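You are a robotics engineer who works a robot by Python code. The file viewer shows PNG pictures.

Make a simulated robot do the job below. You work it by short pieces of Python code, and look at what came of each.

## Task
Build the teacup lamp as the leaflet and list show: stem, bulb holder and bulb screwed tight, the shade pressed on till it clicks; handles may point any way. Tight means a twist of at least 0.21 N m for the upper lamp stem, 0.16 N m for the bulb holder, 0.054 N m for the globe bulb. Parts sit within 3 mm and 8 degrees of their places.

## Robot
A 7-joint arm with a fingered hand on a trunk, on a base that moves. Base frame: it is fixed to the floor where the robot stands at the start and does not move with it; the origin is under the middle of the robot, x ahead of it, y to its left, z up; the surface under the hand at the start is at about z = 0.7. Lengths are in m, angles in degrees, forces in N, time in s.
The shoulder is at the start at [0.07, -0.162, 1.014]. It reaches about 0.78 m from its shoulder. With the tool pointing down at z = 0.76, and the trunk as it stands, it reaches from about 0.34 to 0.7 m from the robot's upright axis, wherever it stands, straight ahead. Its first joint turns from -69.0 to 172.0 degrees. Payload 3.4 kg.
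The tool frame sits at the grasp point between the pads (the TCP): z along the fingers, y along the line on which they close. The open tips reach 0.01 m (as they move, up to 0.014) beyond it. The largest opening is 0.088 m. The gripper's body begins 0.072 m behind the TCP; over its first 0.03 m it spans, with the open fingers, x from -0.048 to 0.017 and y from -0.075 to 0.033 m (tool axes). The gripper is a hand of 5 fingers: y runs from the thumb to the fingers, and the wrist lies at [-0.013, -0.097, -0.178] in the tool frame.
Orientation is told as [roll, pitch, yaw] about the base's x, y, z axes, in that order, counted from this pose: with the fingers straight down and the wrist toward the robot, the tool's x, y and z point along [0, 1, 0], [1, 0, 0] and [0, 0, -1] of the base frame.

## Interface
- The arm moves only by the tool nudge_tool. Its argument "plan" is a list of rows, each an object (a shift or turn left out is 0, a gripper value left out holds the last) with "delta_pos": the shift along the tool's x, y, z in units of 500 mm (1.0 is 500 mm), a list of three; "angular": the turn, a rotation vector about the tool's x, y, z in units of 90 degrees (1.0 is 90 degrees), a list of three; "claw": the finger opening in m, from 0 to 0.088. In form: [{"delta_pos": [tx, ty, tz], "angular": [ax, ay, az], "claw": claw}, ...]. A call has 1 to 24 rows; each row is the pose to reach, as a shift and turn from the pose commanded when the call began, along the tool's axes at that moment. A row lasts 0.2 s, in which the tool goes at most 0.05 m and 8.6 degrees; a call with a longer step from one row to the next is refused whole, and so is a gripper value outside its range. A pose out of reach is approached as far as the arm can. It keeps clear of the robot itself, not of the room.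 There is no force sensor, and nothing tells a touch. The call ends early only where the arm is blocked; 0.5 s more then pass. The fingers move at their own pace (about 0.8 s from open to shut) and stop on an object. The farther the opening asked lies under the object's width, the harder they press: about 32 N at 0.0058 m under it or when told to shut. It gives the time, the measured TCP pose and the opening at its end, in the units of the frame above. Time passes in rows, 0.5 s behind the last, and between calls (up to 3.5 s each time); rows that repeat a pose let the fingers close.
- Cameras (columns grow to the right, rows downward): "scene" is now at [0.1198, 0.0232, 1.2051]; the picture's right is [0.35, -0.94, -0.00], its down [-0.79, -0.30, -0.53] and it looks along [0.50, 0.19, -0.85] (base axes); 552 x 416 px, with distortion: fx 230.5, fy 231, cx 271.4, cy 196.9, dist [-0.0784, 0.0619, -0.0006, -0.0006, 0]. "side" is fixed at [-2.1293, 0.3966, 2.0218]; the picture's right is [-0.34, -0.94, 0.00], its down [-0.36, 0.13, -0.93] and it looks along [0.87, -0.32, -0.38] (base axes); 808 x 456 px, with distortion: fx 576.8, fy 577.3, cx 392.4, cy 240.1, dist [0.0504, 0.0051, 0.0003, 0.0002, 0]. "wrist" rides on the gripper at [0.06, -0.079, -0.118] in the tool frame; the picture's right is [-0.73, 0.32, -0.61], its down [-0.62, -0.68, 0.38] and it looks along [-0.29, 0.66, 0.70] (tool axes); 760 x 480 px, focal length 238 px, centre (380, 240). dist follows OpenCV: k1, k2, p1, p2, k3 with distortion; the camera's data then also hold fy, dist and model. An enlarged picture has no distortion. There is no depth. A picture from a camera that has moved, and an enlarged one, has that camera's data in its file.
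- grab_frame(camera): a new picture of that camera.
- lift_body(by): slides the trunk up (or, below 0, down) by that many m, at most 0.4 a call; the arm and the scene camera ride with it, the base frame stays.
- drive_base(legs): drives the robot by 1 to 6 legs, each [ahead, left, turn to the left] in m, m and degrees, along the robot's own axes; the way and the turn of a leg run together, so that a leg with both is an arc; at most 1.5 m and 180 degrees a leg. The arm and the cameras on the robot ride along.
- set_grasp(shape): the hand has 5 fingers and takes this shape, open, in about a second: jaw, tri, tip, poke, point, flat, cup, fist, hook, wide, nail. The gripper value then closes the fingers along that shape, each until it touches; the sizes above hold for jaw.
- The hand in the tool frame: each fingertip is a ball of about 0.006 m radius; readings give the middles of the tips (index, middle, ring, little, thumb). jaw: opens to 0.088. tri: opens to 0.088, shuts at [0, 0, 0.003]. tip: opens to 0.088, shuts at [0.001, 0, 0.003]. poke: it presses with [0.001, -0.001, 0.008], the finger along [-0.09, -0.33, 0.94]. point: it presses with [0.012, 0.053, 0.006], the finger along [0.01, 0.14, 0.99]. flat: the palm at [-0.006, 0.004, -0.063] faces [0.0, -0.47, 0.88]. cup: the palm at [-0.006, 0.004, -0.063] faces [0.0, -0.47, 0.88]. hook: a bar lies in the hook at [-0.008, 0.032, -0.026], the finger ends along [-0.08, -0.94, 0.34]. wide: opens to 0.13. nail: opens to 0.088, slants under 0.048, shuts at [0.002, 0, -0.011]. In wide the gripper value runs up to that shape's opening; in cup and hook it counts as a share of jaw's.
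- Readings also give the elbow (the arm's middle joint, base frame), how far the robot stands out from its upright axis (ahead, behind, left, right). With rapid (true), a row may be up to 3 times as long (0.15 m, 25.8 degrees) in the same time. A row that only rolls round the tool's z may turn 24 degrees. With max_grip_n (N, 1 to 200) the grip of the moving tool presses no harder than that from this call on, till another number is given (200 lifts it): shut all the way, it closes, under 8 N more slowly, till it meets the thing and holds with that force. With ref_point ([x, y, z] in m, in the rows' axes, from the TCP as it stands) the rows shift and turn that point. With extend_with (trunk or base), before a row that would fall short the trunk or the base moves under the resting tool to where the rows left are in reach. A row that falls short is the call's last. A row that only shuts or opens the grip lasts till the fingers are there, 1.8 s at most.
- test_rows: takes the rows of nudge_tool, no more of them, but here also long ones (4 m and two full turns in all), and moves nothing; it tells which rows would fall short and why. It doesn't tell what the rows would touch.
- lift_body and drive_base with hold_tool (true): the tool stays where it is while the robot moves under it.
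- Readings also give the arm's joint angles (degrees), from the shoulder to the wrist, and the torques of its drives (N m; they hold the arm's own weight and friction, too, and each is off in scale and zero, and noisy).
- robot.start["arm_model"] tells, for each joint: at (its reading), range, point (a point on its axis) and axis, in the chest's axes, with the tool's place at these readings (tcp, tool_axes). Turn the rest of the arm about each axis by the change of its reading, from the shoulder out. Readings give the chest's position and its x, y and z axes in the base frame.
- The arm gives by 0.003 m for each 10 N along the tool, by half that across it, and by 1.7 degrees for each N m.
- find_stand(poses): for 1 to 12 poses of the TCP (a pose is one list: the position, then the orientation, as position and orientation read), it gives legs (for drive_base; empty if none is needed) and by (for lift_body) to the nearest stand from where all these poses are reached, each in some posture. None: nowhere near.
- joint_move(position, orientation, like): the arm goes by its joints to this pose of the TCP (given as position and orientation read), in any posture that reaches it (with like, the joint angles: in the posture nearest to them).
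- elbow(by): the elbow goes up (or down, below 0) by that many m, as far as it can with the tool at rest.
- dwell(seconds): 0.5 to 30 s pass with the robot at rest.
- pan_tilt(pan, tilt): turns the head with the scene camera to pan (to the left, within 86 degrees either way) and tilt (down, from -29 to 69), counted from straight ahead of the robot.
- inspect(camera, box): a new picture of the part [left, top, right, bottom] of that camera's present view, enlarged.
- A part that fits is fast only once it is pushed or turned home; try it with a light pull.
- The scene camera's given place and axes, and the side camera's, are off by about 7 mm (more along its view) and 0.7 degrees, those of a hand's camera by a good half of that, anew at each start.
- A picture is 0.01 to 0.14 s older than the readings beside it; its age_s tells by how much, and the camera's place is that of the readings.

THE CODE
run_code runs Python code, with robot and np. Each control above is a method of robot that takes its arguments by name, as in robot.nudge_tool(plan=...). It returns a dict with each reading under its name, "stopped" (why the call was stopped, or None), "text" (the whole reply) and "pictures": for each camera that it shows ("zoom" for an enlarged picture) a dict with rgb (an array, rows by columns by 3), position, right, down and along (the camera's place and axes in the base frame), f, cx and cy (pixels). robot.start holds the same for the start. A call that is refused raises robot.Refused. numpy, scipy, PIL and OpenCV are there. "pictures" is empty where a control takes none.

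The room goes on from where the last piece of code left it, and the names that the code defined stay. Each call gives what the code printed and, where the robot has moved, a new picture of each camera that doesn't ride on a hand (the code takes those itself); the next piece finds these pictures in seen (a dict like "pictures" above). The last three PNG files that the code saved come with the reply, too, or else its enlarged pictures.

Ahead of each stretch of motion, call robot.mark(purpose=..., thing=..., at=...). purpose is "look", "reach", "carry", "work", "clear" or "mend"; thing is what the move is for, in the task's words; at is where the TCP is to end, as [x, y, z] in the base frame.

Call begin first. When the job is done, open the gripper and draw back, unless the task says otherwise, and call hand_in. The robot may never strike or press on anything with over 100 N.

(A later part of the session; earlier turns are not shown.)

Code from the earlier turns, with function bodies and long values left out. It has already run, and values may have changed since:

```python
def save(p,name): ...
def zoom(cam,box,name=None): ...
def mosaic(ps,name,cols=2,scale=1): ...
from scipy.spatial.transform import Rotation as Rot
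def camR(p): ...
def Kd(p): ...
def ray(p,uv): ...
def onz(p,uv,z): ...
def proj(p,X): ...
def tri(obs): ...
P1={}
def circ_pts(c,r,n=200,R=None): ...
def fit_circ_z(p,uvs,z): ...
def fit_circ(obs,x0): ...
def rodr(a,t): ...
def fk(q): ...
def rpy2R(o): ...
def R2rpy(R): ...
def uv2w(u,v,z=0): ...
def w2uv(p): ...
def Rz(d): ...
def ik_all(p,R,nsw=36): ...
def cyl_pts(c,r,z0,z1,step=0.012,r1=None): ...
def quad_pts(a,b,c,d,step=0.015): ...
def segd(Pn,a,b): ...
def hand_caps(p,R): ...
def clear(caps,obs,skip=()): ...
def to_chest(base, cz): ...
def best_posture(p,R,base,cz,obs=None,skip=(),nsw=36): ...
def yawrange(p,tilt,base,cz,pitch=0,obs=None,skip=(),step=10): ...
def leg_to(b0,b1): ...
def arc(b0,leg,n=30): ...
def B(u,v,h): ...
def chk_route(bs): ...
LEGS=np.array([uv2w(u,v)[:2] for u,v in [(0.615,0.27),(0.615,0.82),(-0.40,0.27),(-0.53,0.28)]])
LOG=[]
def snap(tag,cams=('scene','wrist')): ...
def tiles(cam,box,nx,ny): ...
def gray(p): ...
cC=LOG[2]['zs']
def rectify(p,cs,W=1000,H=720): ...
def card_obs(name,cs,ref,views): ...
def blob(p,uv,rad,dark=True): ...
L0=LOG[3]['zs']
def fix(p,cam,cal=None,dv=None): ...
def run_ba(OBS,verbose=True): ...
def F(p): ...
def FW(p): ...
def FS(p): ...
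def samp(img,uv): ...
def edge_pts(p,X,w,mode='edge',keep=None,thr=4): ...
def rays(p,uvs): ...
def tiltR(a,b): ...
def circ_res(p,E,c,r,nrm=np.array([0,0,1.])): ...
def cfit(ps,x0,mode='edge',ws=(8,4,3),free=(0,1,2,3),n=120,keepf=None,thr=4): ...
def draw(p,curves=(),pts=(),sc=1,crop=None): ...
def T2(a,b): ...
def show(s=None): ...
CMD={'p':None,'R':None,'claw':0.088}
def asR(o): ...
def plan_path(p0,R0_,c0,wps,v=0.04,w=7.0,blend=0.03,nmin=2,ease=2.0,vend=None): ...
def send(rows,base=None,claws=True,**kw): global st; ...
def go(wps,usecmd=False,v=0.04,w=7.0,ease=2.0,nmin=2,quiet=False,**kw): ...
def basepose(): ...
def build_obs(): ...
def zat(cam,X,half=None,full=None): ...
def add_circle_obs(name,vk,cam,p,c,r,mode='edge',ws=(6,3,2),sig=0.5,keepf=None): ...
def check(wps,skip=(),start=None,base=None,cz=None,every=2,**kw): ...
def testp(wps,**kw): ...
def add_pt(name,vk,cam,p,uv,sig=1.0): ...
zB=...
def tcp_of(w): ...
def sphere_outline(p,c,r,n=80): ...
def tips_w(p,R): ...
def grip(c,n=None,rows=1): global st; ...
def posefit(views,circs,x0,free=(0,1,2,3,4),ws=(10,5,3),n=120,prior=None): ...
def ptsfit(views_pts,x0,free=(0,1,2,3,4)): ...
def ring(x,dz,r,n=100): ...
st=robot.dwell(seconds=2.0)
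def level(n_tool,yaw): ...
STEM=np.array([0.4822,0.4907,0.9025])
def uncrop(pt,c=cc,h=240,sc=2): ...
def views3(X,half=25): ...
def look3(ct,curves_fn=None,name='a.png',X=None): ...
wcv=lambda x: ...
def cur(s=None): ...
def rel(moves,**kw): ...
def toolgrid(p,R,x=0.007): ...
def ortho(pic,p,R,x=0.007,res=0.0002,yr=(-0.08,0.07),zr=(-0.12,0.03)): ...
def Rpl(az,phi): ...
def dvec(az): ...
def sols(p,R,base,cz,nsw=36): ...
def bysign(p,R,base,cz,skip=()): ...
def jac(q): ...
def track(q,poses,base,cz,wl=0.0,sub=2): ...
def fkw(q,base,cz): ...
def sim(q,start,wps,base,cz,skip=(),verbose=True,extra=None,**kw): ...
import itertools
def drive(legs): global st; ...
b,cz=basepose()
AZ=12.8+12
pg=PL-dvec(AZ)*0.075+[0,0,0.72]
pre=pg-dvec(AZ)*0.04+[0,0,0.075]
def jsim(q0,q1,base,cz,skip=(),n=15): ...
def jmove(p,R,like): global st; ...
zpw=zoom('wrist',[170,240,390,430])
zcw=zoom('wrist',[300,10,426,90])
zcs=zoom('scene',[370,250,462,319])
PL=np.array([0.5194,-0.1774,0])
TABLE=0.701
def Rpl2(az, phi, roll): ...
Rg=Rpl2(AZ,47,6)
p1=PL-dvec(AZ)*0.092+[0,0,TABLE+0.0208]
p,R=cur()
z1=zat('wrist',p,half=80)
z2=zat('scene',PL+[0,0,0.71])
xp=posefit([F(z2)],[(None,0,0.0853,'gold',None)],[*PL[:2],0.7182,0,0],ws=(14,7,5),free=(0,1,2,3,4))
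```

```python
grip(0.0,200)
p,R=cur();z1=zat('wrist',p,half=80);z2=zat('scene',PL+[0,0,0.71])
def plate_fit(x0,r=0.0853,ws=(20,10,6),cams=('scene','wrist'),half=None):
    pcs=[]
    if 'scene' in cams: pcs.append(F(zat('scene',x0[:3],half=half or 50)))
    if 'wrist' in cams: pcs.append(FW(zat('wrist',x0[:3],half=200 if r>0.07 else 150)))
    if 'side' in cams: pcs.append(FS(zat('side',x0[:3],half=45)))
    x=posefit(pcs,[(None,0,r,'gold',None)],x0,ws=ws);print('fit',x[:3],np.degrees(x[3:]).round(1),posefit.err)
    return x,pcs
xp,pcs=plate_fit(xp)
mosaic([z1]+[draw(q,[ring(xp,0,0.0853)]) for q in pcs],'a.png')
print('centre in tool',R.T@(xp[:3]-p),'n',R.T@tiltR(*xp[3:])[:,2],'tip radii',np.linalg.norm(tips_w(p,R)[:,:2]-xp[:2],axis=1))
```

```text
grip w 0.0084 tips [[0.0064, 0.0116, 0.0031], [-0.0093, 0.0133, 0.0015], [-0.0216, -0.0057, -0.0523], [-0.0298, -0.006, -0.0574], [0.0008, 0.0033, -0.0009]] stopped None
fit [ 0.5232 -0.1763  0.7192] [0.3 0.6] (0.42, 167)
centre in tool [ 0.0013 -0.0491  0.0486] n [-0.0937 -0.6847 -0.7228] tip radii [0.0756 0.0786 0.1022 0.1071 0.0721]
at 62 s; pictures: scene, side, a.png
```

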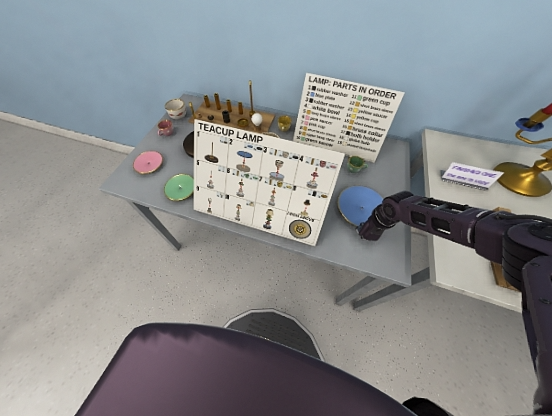

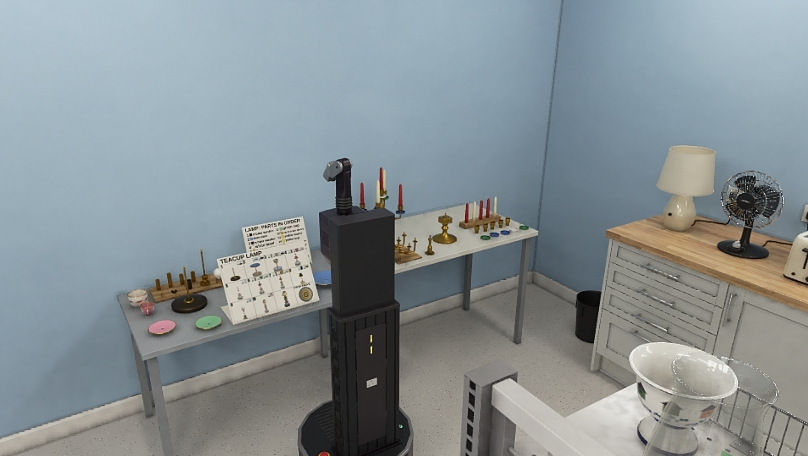

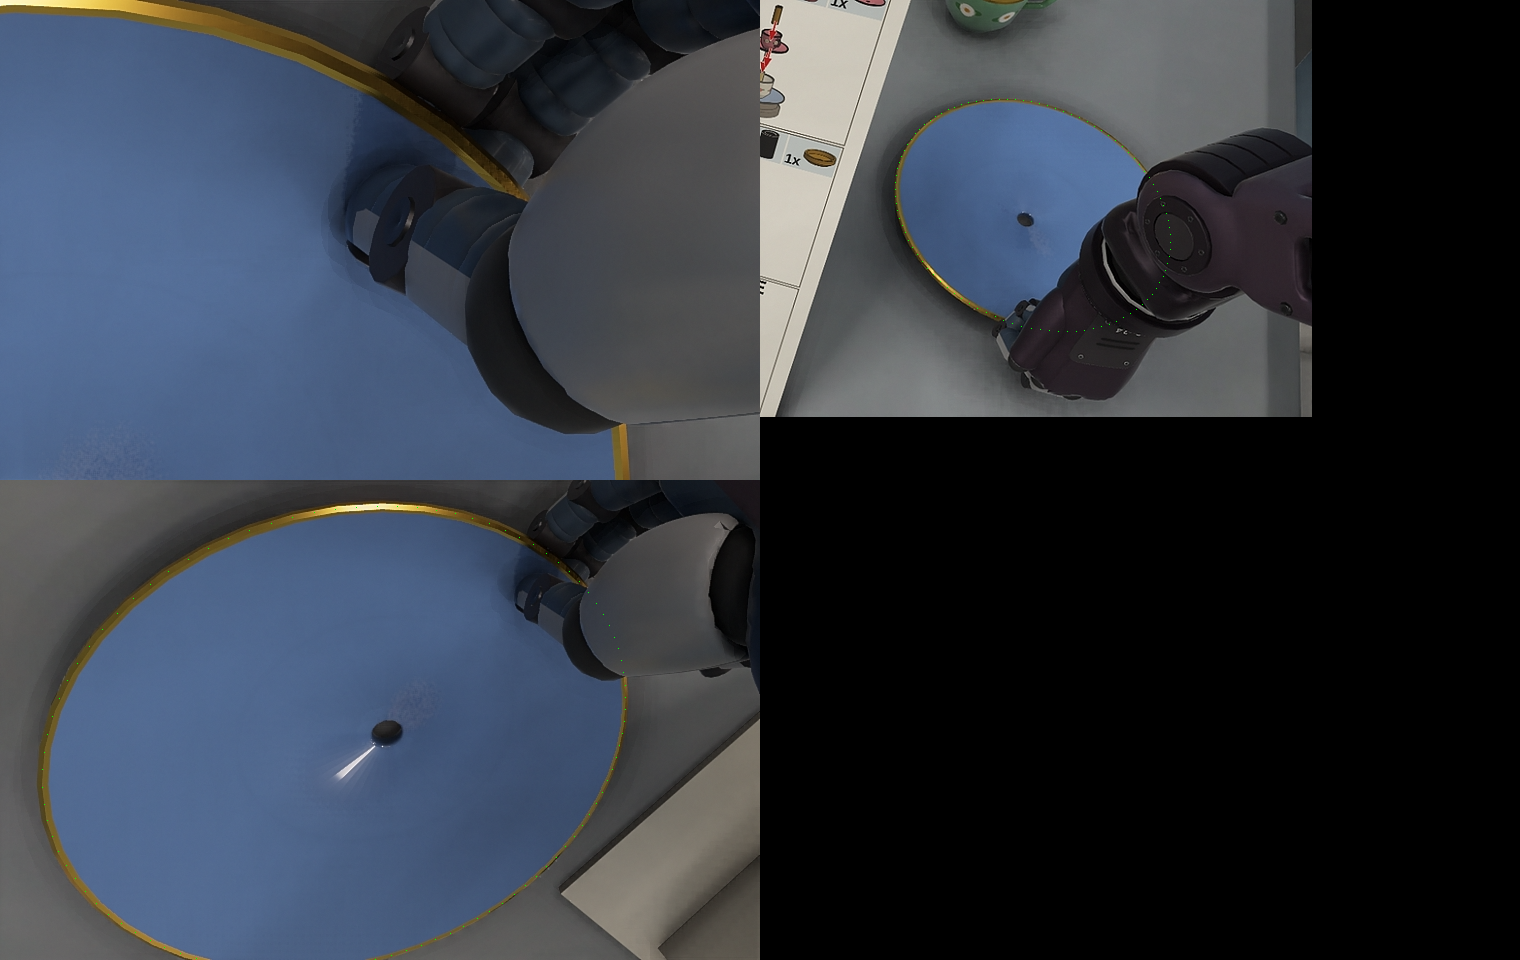

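```python
PIN=np.array([0,0.008,0.001])
pin0=CMD['p']+CMD['R']@PIN
def at_pin(pin,R): return (pin-R@PIN,R)
wps=[at_pin(pin0+[0,0,0.006],Rpl2(AZ,40,5)),at_pin(pin0+[0,0,0.016],Rpl2(AZ,25,3)),at_pin(pin0+[0,0,0.027],Rpl2(AZ,10,0))]
sim(st['joint angles'],(CMD['p'],CMD['R']),wps,b,cz,w=4.5)
robot.mark(purpose='carry',thing='blue plate',at=[*(STEM-dvec(0)*0.072)[:2],0.755])
go(wps,usecmd=True,w=4.5,v=0.01)
p,R=cur();print(st['fingertips'])
x0=np.r_[p+dvec(AZ)*0.07+[0,0,-0.016],np.radians(10)*np.array([-np.sin(np.radians(AZ)),np.cos(np.radians(AZ))])]
xp,pcs=plate_fit(x0,ws=(30,15,8,6))
mosaic([zat('wrist',p,half=80)]+[draw(q,[ring(xp,0,0.0853)]) for q in pcs],'a.png')
def rep(xp):
    n=tiltR(*xp[3:])[:,2];T=tips_w(p,R)[[0,1,4]]-xp[:3];print('centre in tool',R.T@(xp[:3]-p),'n',R.T@n,'level phi %.1f'%np.degrees(np.arctan2(-(R.T@n)[2],-(R.T@n)[1])),'tip radii',np.linalg.norm(T-np.outer(T@n,n),axis=1),'h',T@n)
rep(xp)
```

```text
q [  54   43 -105   91   -1  -37  -89] margin 20 err 0.000 |q6|min 29 dq 13 ez 1.04 arm 0.119 leaflet hand 0.108 leaflet rows 11
t 64.5 pos [0.4558, -0.206, 0.7505] rpy [0.0, 79.8, -155.2] w 0.0068 q [51.9, 43.3, -101.4, 91.2, 1.1, -37.2, -93.4] elbow [0.2192, -0.4457, 1.0403] chest z 1.1941 stopped None
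  rows 11 err mm [-0.4  0.8 -0.4] deg [-0.07  0.22  0.  ]
[[0.0063, 0.0099, 0.0023], [-0.0064, 0.0121, 0.0007], [-0.0211, -0.0042, -0.0552], [-0.0307, -0.0041, -0.0589], [0.0007, 0.0002, 0.001]]
fit [ 0.5256 -0.1769  0.7423] [-1.7  5.1] (0.86, 149)
centre in tool [ 0.0037 -0.0055  0.0758] n [ 0.0092 -0.9963 -0.085 ] level phi 4.9 tip radii [0.0746 0.077  0.0751] h [-0.0091 -0.0113  0.0006]
at 65 s; pictures: scene, side, a.png
```

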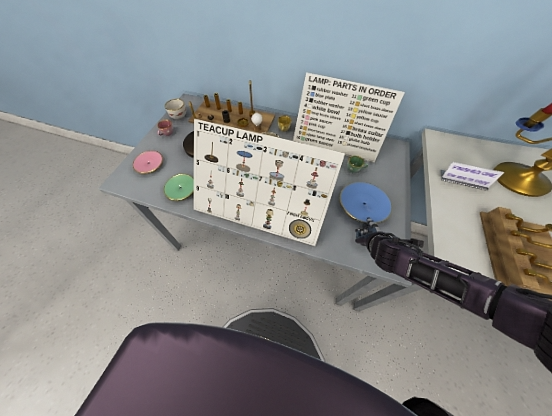

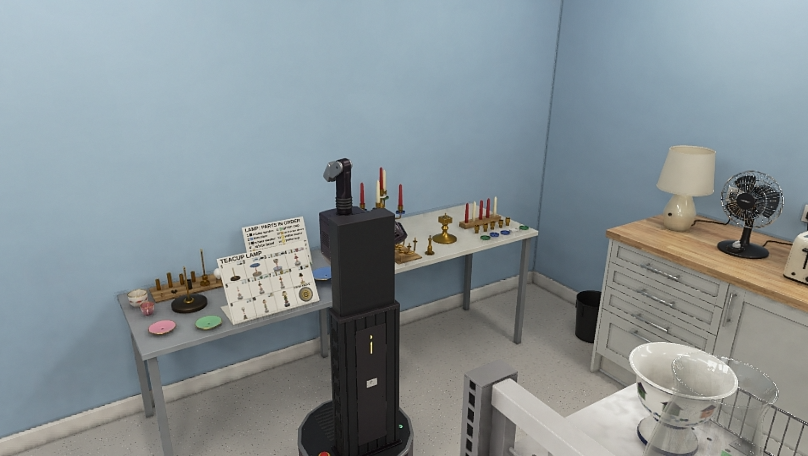

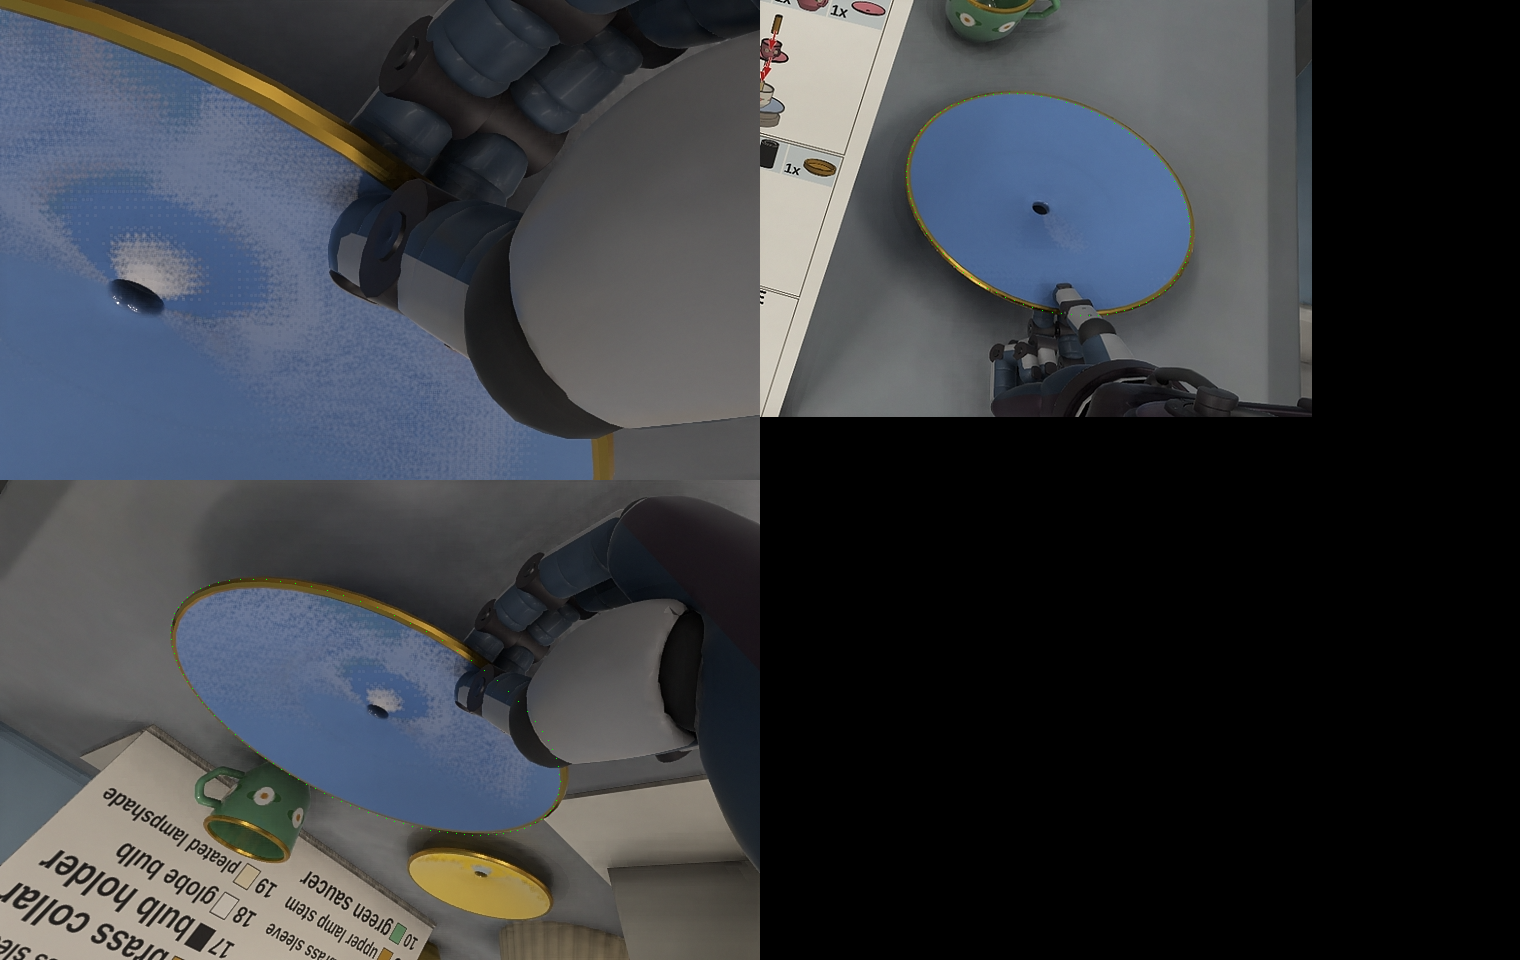

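```python
st=robot.dwell(seconds=3.0);p,R=cur();print(st['fingertips'])
xp2,pcs=plate_fit(xp,ws=(15,8,6));rep(xp2)
mosaic([zat('wrist',p,half=80)]+[draw(q,[ring(xp2,0,0.0853)]) for q in pcs],'a.png',scale=0.7)
# stands for threading
out=[]
for u,v,h,az in itertools.product([0.4,0.5,0.6,0.7],[-0.05,-0.12],[-10,-25,-40],[-15,-5,5]):
    bb=B(u,v,h)
    if np.linalg.norm(np.array(bb[:2])-LEGS[0])<0.31: continue
    top=np.r_[STEM[:2],0.95]-dvec(az)*0.076;Rr=Rpl(az,4)
    ss=[x for x in sols(top,Rr,bb,1.2,18) if x[0][5]<0 and x[0][6]<0 and x[3]>10]
    if not ss: continue
    s0=min(ss,key=lambda x:abs(x[0][2]+85))
    r1=sim(s0[0],(top,Rr),[(top-[0,0,0.19],Rr)],bb,1.2,verbose=False,skip=('wall','list','shade','s1','s3','s4','sL','bowl','lamp','ustem','bulb','holder','collar','rtable','ycup','gcup'))
    if r1['err']<0.002: out.append((min(r1['m'],30)+min(r1['q6'],30),(u,v,h,az),s0[0].round().astype(int),r1))
out.sort(key=lambda t:-t[0])
for o in out[:12]: print(round(o[0]),o[1:3],o[3]['q'].round().astype(int),'m %.0f q6 %.0f dq %.0f arm %.3f hand %.3f'%(o[3]['m'],o[3]['q6'],o[3]['dq'],o[3]['arm'][0],o[3]['hand'][0]))
```

```text
[[0.0082, 0.0093, 0.0007], [-0.0028, 0.0124, 0.002], [-0.0211, -0.0042, -0.0552], [-0.0307, -0.0041, -0.0589], [0.0013, -0.0016, 0.001]]
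fit [ 0.5283 -0.1827  0.7413] [-13.4   1.6] (0.25, 143)
centre in tool [ 0.0113 -0.0044  0.076 ] n [-0.202  -0.978  -0.0511] level phi 3.0 tip radii [0.0761 0.0766 0.0757] h [-0.0089 -0.0098  0.0031]
57 ((0.7, -0.05, -10, 5), array([  58,   54,  -75,  106,   25,  -55, -115])) [  39   38  -75   73    0  -32 -103] m 27 q6 32 dq 8 arm 0.114 hand 0.055
54 ((0.7, -0.05, -25, 5), array([  61,   33,  -76,   95,   28,  -56, -126])) [  44   19  -77   59    8  -28 -120] m 27 q6 28 dq 8 arm 0.115 hand 0.055
52 ((0.7, -0.12, -10, 5), array([  64,   44,  -78,   87,   32,  -49, -122])) [  48   26  -78   48   12  -22 -114] m 33 q6 22 dq 9 arm 0.115 hand 0.055
51 ((0.7, -0.12, -10, -5), array([  64,   38,  -77,   86,   25,  -61, -111])) [ 49  21 -79  47   5 -32 -99] m 21 q6 32 dq 9 arm 0.154 hand 0.092
49 ((0.6, -0.12, -10, 5), array([  62,   33,  -76,   92,   23,  -63, -114])) [  46   18  -78   55    2  -35 -104] m 19 q6 35 dq 9 arm 0.113 hand 0.055
47 ((0.7, -0.05, -25, -15), array([  87,   17, -114,   90,   32,  -64,  -78])) [  62    4 -119   53   14  -45  -69] m 17 q6 45 dq 9 arm 0.182 hand 0.112
46 ((0.6, -0.05, -10, 5), array([  76,   41, -102,  111,   21,  -65,  -91])) [  54   29 -105   78   -3  -47  -77] m 16 q6 47 dq 7 arm 0.102 hand 0.055
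46 ((0.7, -0.05, -10, -15), array([  95,   35, -126,  102,   31,  -66,  -66])) [  67   22 -128   69   13  -52  -53] m 16 q6 52 dq 8 arm 0.171 hand 0.112
45 ((0.7, -0.05, -25, -5), array([  60,   27,  -75,   94,   20,  -67, -115])) [  45   14  -79   58    0  -38 -105] m 15 q6 38 dq 8 arm 0.152 hand 0.092
45 ((0.6, -0.12, -10, -5), array([ 76,  26, -97,  88,  26, -67, -92])) [  56   11 -101   50    9  -43  -81] m 15 q6 43 dq 9 arm 0.146 hand 0.092
44 ((0.6, -0.05, -40, 5), array([  68,    3,  -90,   86,   25,  -59, -115])) [  49   -9  -96   46    5  -30 -109] m 14 q6 30 dq 9 arm 0.115 hand 0.055
44 ((0.6, -0.05, -25, -5), array([  84,   12, -111,   95,   29,  -68,  -80])) [  60    1 -118   60    9  -49  -71] m 14 q6 49 dq 8 arm 0.139 hand 0.092
at 68 s; pictures: scene, side, a.png
```

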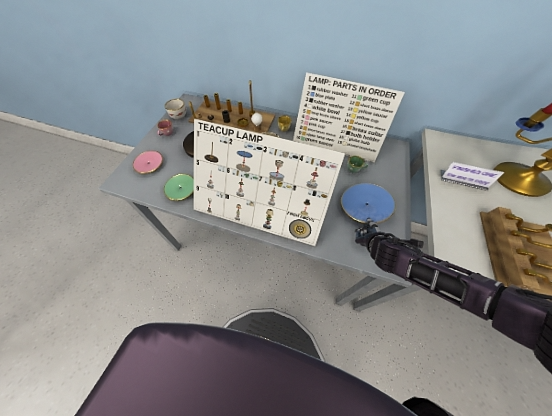

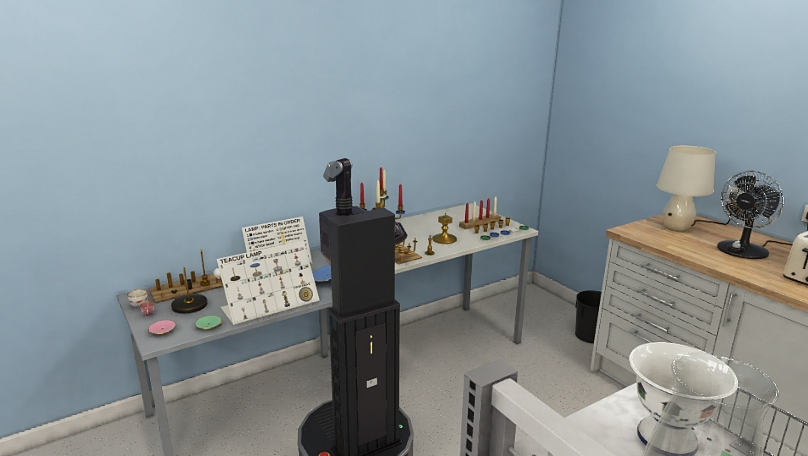

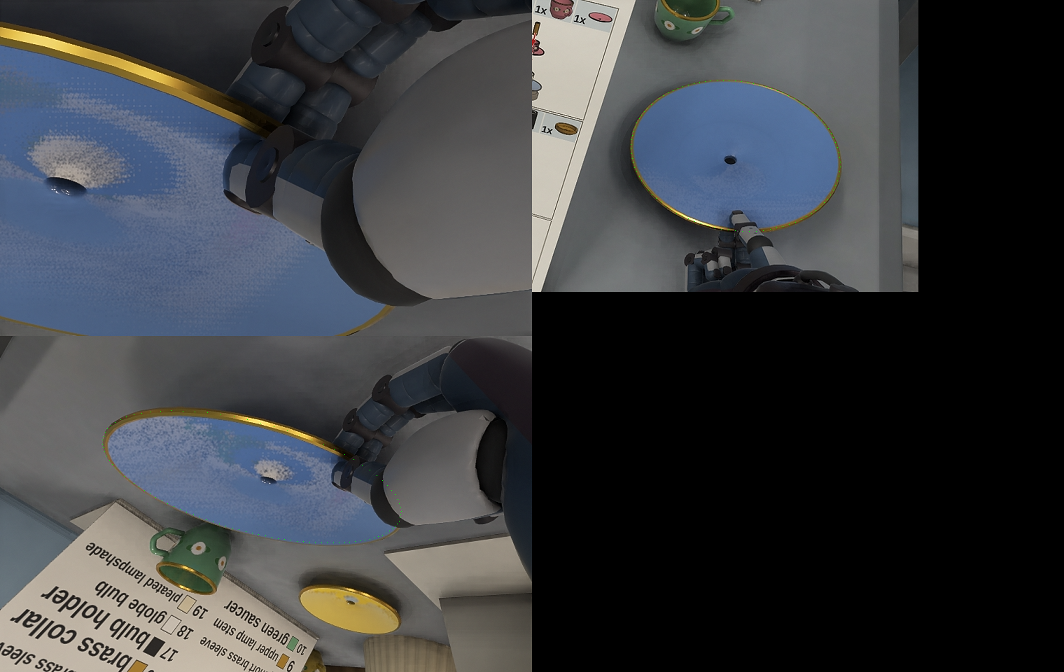

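```python
st=robot.dwell(seconds=3.0);p,R=cur();print(st['fingertips'],st['grip_width'])
xp3,pcs=plate_fit(xp2,ws=(15,8,6));rep(xp3)
mosaic([zat('wrist',p,half=64)]+[draw(q,[ring(xp3,0,0.0853)]) for q in pcs],'a.png',scale=0.7)
```

```text
[[0.012, 0.0073, 0.0011], [-0.0107, 0.0107, 0.0019], [-0.0211, -0.0042, -0.0552], [-0.0307, -0.0041, -0.0589], [-0.0008, 0.0011, 0.0006]] 0.0056
fit [ 0.5247 -0.1751  0.7363] [-9.1  7. ] (0.3, 132)
centre in tool [0.0028 0.0005 0.0769] n [-0.0955 -0.9954  0.0003] level phi -0.0 tip radii [0.0763 0.0764 0.0764] h [-0.0077 -0.0089 -0.0003]
at 71 s; pictures: scene, side, a.png
```

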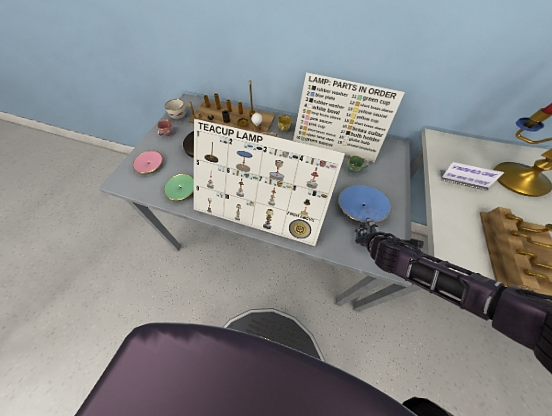

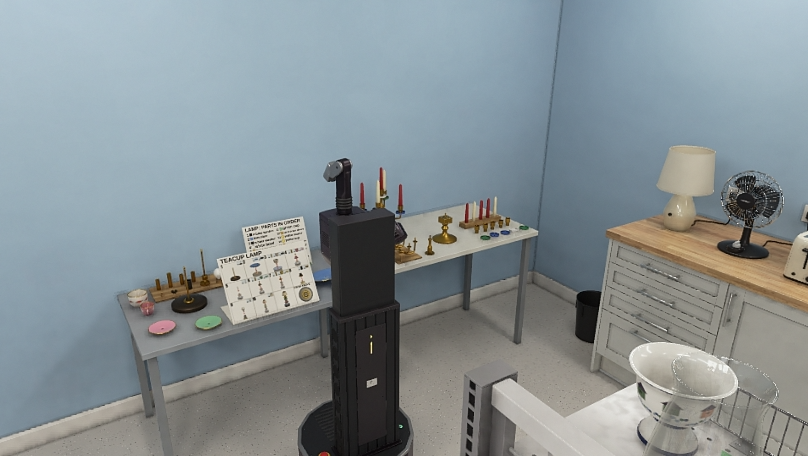

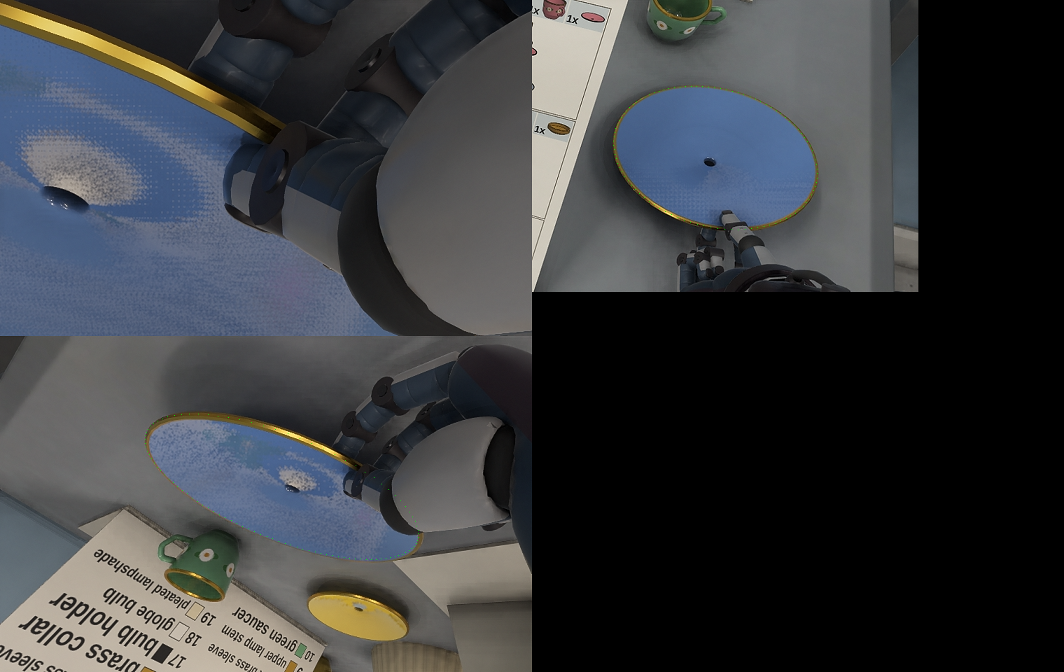

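```python
def watch(n,dt,x,r=0.0853):
    global st,p,R
    for i in range(n):
        st=robot.dwell(seconds=dt);p,R=cur()
        pw=FW(zat('wrist',x[:3],half=200 if r>0.07 else 150));pc=F(zat('scene',x[:3],half=50))
        x=posefit([pc,pw],[(None,0,r,'gold',None)],x,ws=(20,10,6,5))
        n_=tiltR(*x[3:])[:,2];T=tips_w(p,R)[[0,1,4]]-x[:3]
        print(st['time'],'c',(R.T@(x[:3]-p)*1e3).round(1),'n',(R.T@n_).round(3),'radii',(np.linalg.norm(T-np.outer(T@n_,n_),axis=1)*1e3).round(1),'tips',(np.array(st['fingertips'])[[0,1,4]]*1e3).round(1).tolist())
    return x
grip(0.0,16)
xp4=watch(6,0.7,xp3)
```

```text
grip w 0.0073 tips [[0.007, 0.0095, 0.0022], [-0.0075, 0.0134, 0.0012], [-0.0211, -0.0042, -0.0552], [-0.0307, -0.0041, -0.0589], [-0.0022, -0.0009, -0.0004]] stopped None
72.0 c [-5.4  8.  77.2] n [-0.086 -0.993  0.075] radii [76.  75.5 76.6] tips [[7.5, 10.2, 1.8], [-7.5, 13.4, 1.2], [-1.1, 0.0, 1.1]]
72.7 c [-6.3  8.3 77.2] n [-0.068 -0.994  0.08 ] radii [75.6 75.3 76.7] tips [[7.0, 10.1, 2.3], [-7.5, 13.4, 1.2], [-1.1, 0.0, 1.1]]
73.4 c [-6.2  8.1 77.1] n [-0.063 -0.995  0.078] radii [75.5 75.3 76.6] tips [[7.0, 10.1, 2.3], [-7.5, 13.4, 1.2], [-1.1, 0.0, 1.1]]
74.1 c [-8.2  7.4 75.7] n [-0.027 -0.996  0.082] radii [74.5 73.8 75.4] tips [[7.0, 10.1, 2.3], [-7.5, 13.4, 1.2], [0.2, 0.5, 1.1]]
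74.8 c [-8.3  7.4 75.7] n [-0.027 -0.996  0.083] radii [74.5 73.7 75.4] tips [[7.0, 10.1, 2.3], [-7.5, 13.4, 1.2], [0.2, 0.5, 1.1]]
75.5 c [-8.3  7.4 75.7] n [-0.028 -0.996  0.084] radii [74.4 73.7 75.4] tips [[7.0, 10.1, 2.3], [-7.5, 13.4, 1.2], [0.2, 0.5, 1.1]]
at 75 s; pictures: scene, side, 324_zoom.png, 328_zoom.png, 330_zoom.png
```

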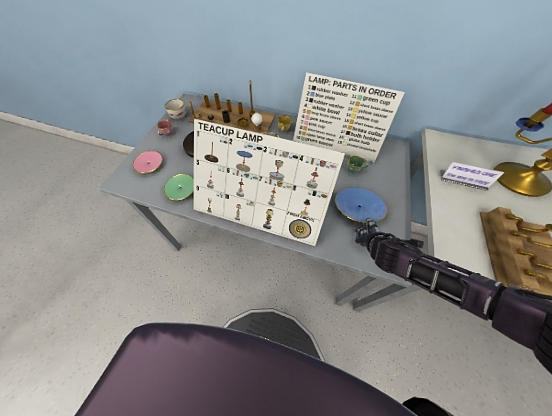

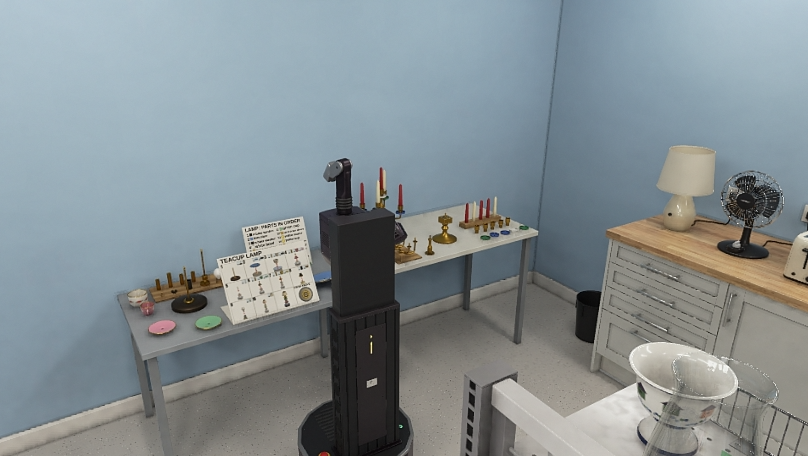

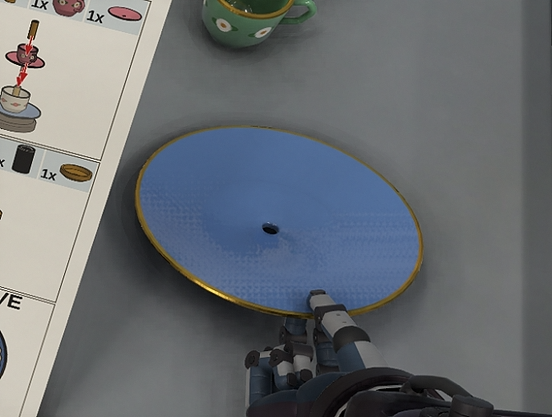

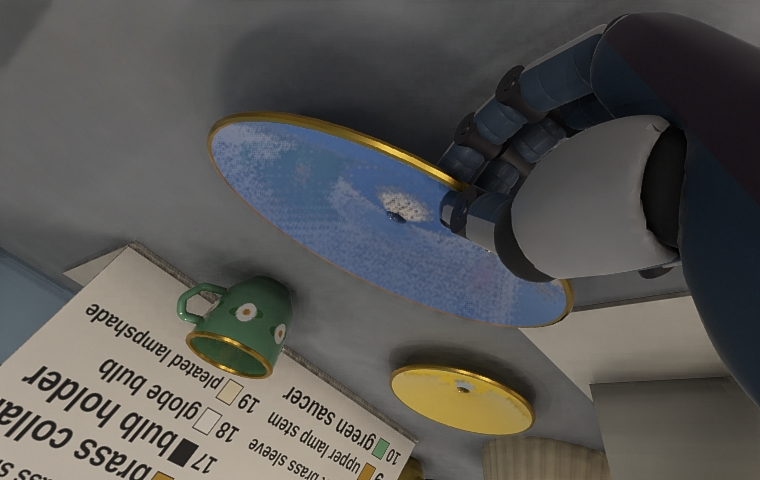

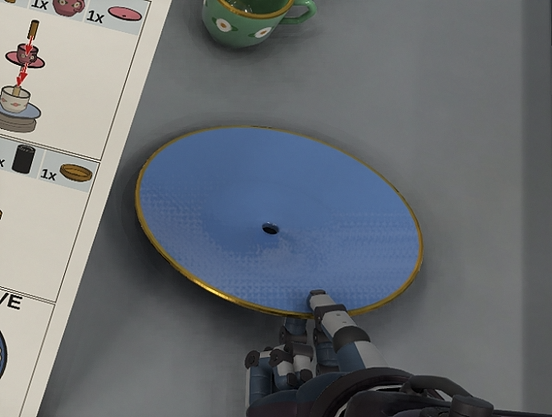

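```python
pin1=CMD['p']+CMD['R']@PIN
go([at_pin(pin1+[0,0,0.014],Rpl2(AZ,-6,0))],usecmd=True,w=4,v=0.01)
p2,R2=cur()
def carry_x(x,p,R,p2,R2):
    c=p2+R2@R.T@(x[:3]-p);n=R2@R.T@tiltR(*x[3:])[:,2];ax=np.cross([0,0,1],n);s=np.linalg.norm(ax);return np.r_[c,(ax/max(s,1e-9)*np.arcsin(s))[:2]]
xp5=watch(4,1.0,carry_x(xp4,p,R,p2,R2));print(xp5)
```

```text
t 77.1 pos [0.453, -0.2068, 0.763] rpy [179.2, 84.1, 24.0] w 0.008 q [36.6, 43.9, -87.5, 88.9, -33.3, -35.8, -76.2] elbow [0.1772, -0.4599, 1.0003] chest z 1.1941 stopped None
  rows 6 err mm [-1.7  0.3 -1.1] deg [-0.18  0.05  0.08]
78.1 c [-5.8 15.  78.5] n [ 0.044 -0.986  0.163] radii [78.3 76.6 79.7] tips [[7.5, 11.3, 1.0], [-7.5, 13.4, 1.2], [1.7, -1.1, 0.8]]
79.1 c [-5.8 15.4 78.8] n [ 0.044 -0.985  0.164] radii [78.6 76.9 80. ] tips [[7.5, 11.3, 1.0], [-7.5, 13.4, 1.2], [1.7, -1.1, 0.8]]
80.1 c [-7.5 13.8 77.2] n [-0.001 -0.987  0.159] radii [76.  75.1 77.9] tips [[6.0, 10.4, 2.0], [-7.5, 13.4, 1.2], [0.6, -0.8, 1.1]]
81.1 c [-5.3 13.1 77. ] n [-0.03  -0.988  0.151] radii [75.4 74.6 77.4] tips [[6.0, 10.4, 2.0], [-7.0, 13.8, 1.5], [0.6, -0.8, 1.1]]
[ 0.5206 -0.1689  0.758  -0.05    0.0325]
at 81 s; pictures: scene, side, 352_zoom.png, 356_zoom.png, 358_zoom.png
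```

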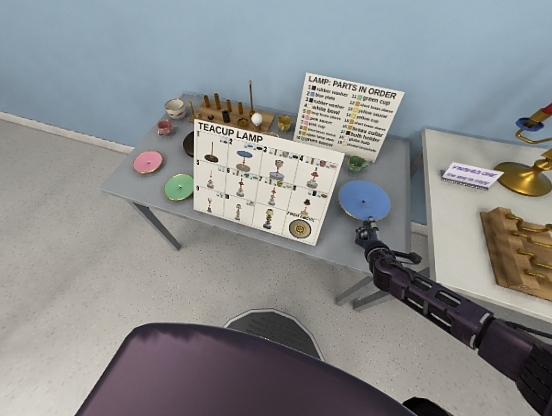

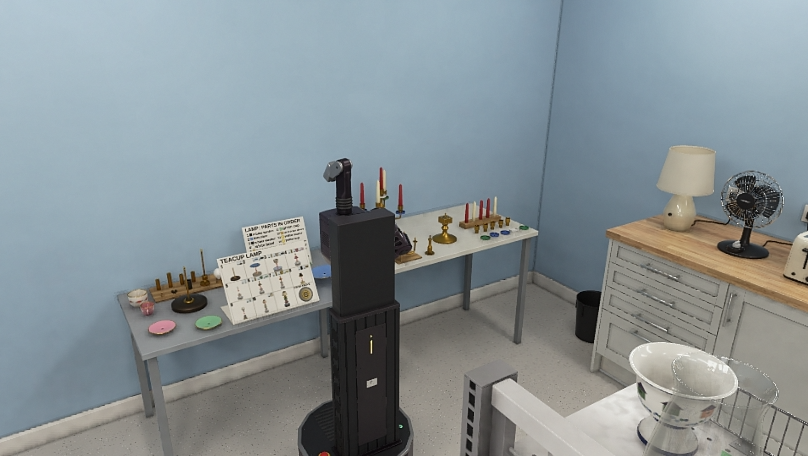

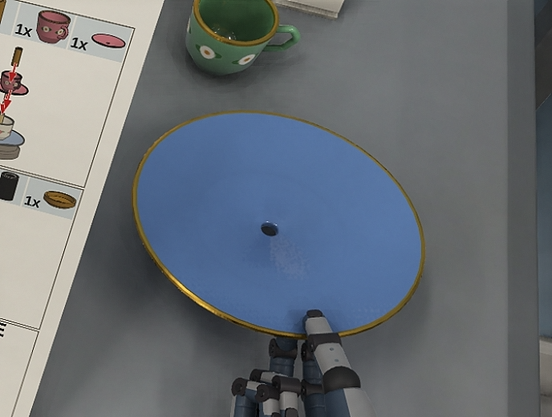

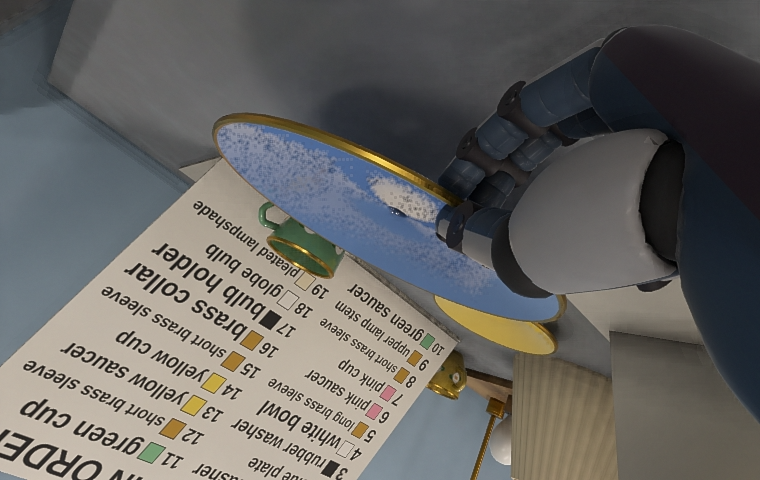

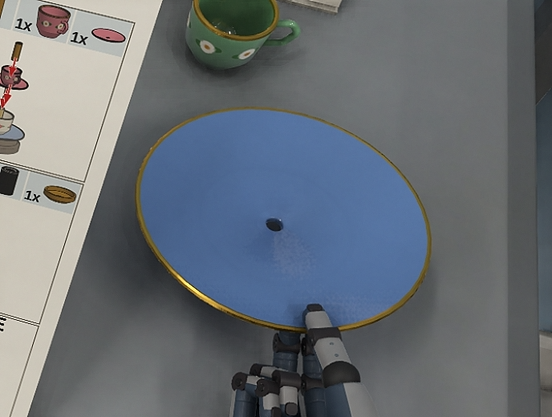

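```python
def watch2(n,dt,x,r=0.0853,box=(170,170,560,416)):
    global st;ims=[]
    for i in range(n):
        if dt: st=robot.dwell(seconds=dt)
        z=zoom('wrist',list(box));p,R=tcp_of(z);pw=FW(z)
        x=posefit([pw],[(None,0,r,'gold',None)],x,ws=(20,10,6,5))
        n_=tiltR(*x[3:])[:,2];T=tips_w(p,R)[[0,1,4]]-x[:3]
        print(st['time'],'c',(R.T@(x[:3]-p)*1e3).round(1),'n',(R.T@n_).round(3),'radii',(np.linalg.norm(T-np.outer(T@n_,n_),axis=1)*1e3).round(1),posefit.err,'tips',(np.array(st['fingertips'])[[0,1,4]]*1e3).round(1).tolist())
        ims.append(zoom('wrist',[320,235,446,315])['rgb'][::2,::2])
    mosaic(ims,'a.png',cols=3);return x
xp6=watch2(6,1.5,xp5)
```

```text
82.6 c [-7.5 12.5 73.2] n [-0.017 -0.986  0.167] radii [71.8 70.5 73.8] (0.2, 57) tips [[6.0, 10.4, 2.0], [-7.0, 13.8, 1.5], [0.6, -0.8, 1.1]]
84.1 c [-11.3  11.5  71.2] n [-0.024 -0.986  0.163] radii [70.9 68.5 72.2] (0.23, 57) tips [[7.4, 10.4, 2.0], [-7.0, 13.8, 1.5], [0.6, -0.8, 1.1]]
85.6 c [-13.   12.9  72.2] n [ 0.    -0.985  0.17 ] radii [72.5 68.8 73.7] (0.16, 61) tips [[7.4, 10.4, 2.0], [-8.0, 14.1, 2.4], [0.6, -0.8, 1.1]]
87.1 c [-13.   12.8  72. ] n [ 0.001 -0.985  0.171] radii [72.3 68.5 73.4] (0.14, 60) tips [[7.4, 10.4, 2.0], [-8.0, 14.1, 2.4], [0.6, -0.8, 1.1]]
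88.6 c [-13.   12.8  72. ] n [ 0.001 -0.985  0.171] radii [72.3 68.5 73.4] (0.16, 60) tips [[7.4, 10.4, 2.0], [-8.0, 14.1, 2.4], [0.6, -0.8, 1.1]]
90.1 c [-12.9  12.8  71.8] n [ 0.001 -0.985  0.172] radii [72.1 68.3 73.2] (0.17, 58) tips [[7.4, 10.4, 2.0], [-8.0, 14.1, 2.4], [0.6, -0.8, 1.1]]
at 90 s; pictures: scene, side, a.png
```

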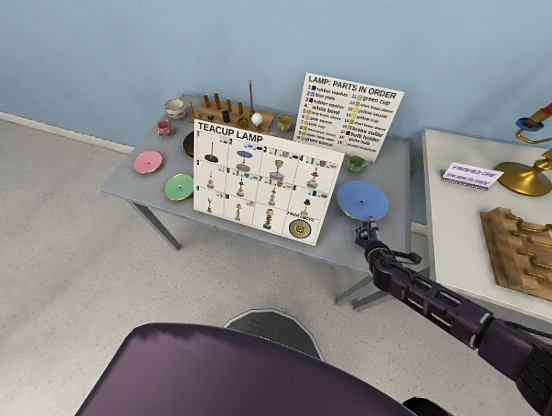

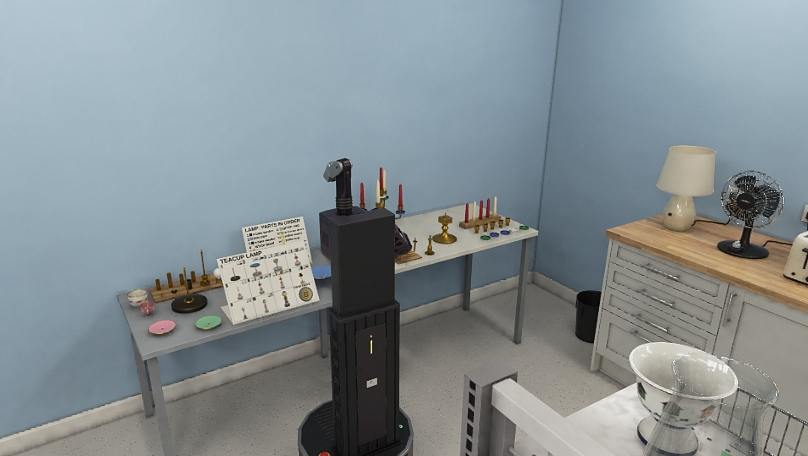

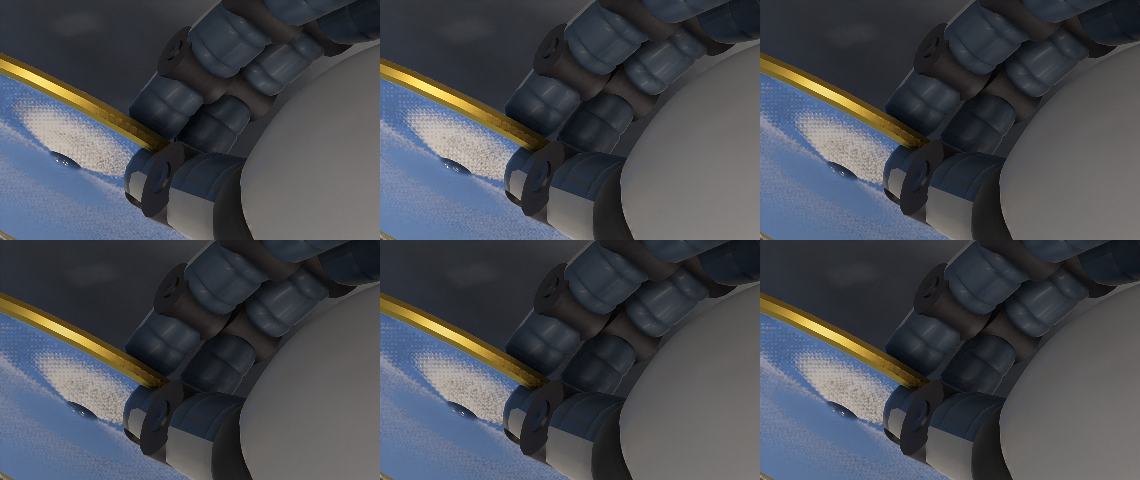

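```python
PLACE=B(0.70,-0.05,-15)
b,cz=basepose()
c_t=np.array([-0.011,0.0132,0.075]);n_t=np.array([0.0,-0.985,0.171])
def Rlev(n_tool,az):
    n=np.array(n_tool,float);n/=np.linalg.norm(n);z=np.array([0,0,1.])-n*n[2];z/=np.linalg.norm(z)
    return Rz(az)@np.array([z,np.cross(n,z),n])
def remap(pw_,Rw,b_from,b_to):
    Rd=Rz(b_to[2]-b_from[2]);return np.array([b_to[0],b_to[1],0])+Rd@(pw_-np.array([b_from[0],b_from[1],0])),Rd@Rw
Rl=Rlev(n_t,0);ptop=np.r_[STEM[:2],0.86]-Rl@c_t
pc_,Rc_=remap(ptop,Rl,PLACE,b);print(pc_,R2rpy(Rc_),CMD['p'])
wps=[(CMD['p']+[0,0,0.04],Rlev(n_t,AZ)),(pc_,Rc_)]
pcaps=lambda p_,R_:[(p_+R_@c_t+0.08*dvec(a),p_+R_@c_t+0.08*dvec(a+30),0.012) for a in range(0,360,30)]
r1=sim(st['joint angles'],(CMD['p'],CMD['R']),wps,b,cz,extra=pcaps,v=0.025,w=4)
sim(r1['q'],(ptop+[0,0,0.08],Rl),[(ptop+[0,0,-0.095],Rl),(ptop+[0,0,-0.097],Rpl(0,0))],PLACE,cz+0.08,skip=('lamp',))
legs=chk_route([b,PLACE])
```

```text
[ 0.5422 -0.2056  0.8602] [180.      80.1514  12.3   ] [ 0.4538 -0.207   0.7645]
q [ 50  41 -85  90 -13 -47 -86] margin 34 err 0.000 |q6|min 36 dq 5 ez 1.00 arm 0.130 leaflet hand 0.052 gcup rows 8
q [ 39  18 -82  40 -32 -21 -70] margin 33 err 0.000 |q6|min 21 dq 16 ez 1.03 arm 0.127 leaflet hand 0.065 leaflet rows 8
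[ -0.053   0.827 -12.3  ] leg clearance 0.069 max v -0.05
at 90 s; pictures: none, as the robot has not moved
```

```python
def lift(by):
    global st
    st=robot.lift_body(by=by);CMD['p']=CMD['p']+[0,0,by];show()
go(wps,usecmd=True,v=0.02,w=3.5,ease=3)
lift(0.195)
def held_x(ct,nt):
    p,R=cur();n=R@nt/np.linalg.norm(nt);ax=np.cross([0,0,1],n);s=np.linalg.norm(ax);return np.r_[p+R@ct,(ax/max(s,1e-9)*np.arcsin(s))[:2]]
x=watch2(1,0,held_x(c_t,n_t))
```

```text
t 92.7 pos [0.5425, -0.2068, 0.8586] rpy [-179.7, 80.1, 12.3] w 0.0091 q [49.3, 40.6, -84.4, 89.4, -13.5, -46.9, -86.3] elbow [0.2244, -0.4327, 1.033] chest z 1.1941 stopped None
  rows 11 err mm [ 0.2 -0.7 -1.4] deg [ 0.09 -0.03 -0.27]
t 95.7 pos [0.5426, -0.2067, 1.0531] rpy [-179.8, 80.2, 12.3] w 0.0083 q [50.2, 40.6, -85.9, 89.2, -13.6, -47.0, -85.1] elbow [0.2215, -0.4368, 1.2274] chest z 1.3874 stopped None
95.7 c [-12.4  18.6  76.7] n [-0.019 -0.98   0.196] radii [77.4 73.9 79. ] (0.07, 27) tips [[7.4, 10.4, 2.0], [-8.5, 13.6, 2.4], [0.6, -0.8, 1.1]]
at 96 s; pictures: scene, side, a.png
```

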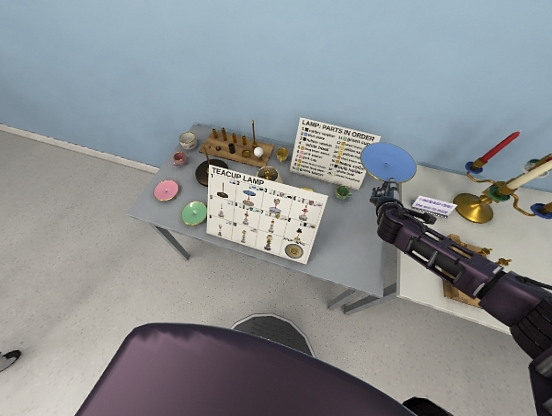

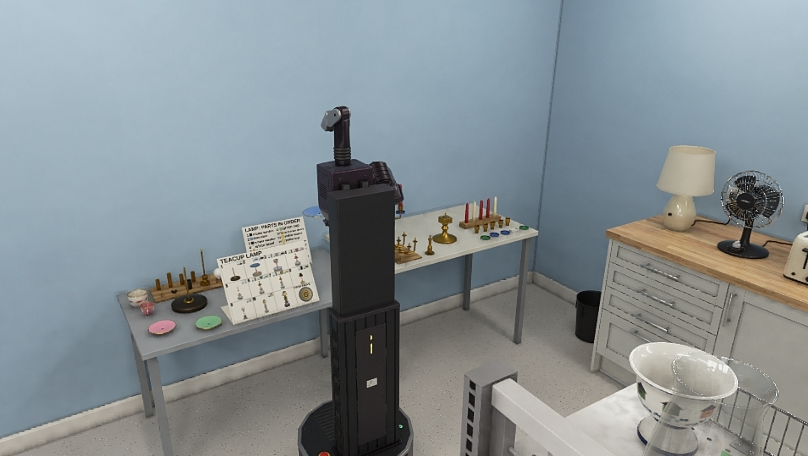

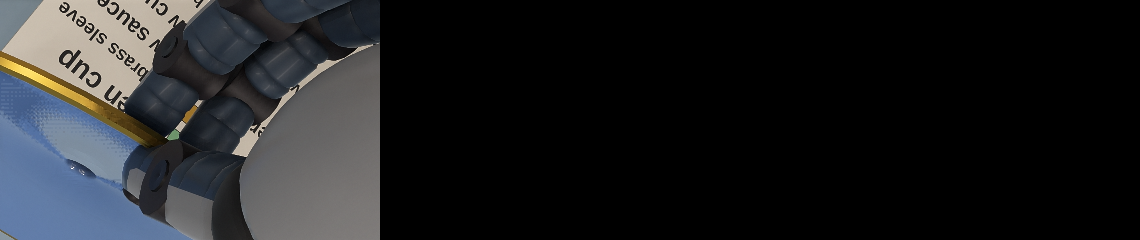

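```python
drive(legs)
p,R=cur();print('plate centre - stem',p+R@c_t-STEM)
if np.linalg.norm((p+R@c_t-STEM)[:2])<0.04: lift(-0.10)
p,R=cur()
xp,pcs=plate_fit(held_x(c_t,n_t),ws=(25,12,6,5),cams=('scene','wrist','side'));rep(xp)
mosaic([zoom('wrist',[320,235,446,315])]+[draw(q,[ring(xp,0,0.0853)],pts=[STEM]) for q in pcs],'a.png')
```

```text
t 100.6 pos [0.4058, 0.4804, 1.0528] rpy [179.9, 80.1, -0.4] w 0.0083 q [50.3, 40.6, -85.9, 89.3, -13.5, -47.1, -85.1] elbow [0.0437, 0.3269, 1.2293] chest z 1.3875 stopped None
base (-0.2077, 0.6788, -2.5) [ 0.7079 -0.0522  0.    ]
plate centre - stem [0.0001 0.0015 0.1503]
t 102.4 pos [0.4064, 0.4813, 0.955] rpy [180.0, 80.1, -0.5] w 0.0082 q [50.7, 40.8, -86.2, 89.6, -13.2, -47.3, -85.1] elbow [0.0463, 0.3239, 1.13] chest z 1.2869 stopped None
fit [0.478  0.4921 0.9541] [-0.3  0.6] (0.35, 110)
centre in tool [-0.0109  0.013   0.0709] n [-0.0059 -0.9833  0.1818] level phi -10.5 tip radii [0.0707 0.0673 0.0721] h [-0.0101 -0.0131  0.0008]
at 102 s; pictures: scene, side, a.png
```

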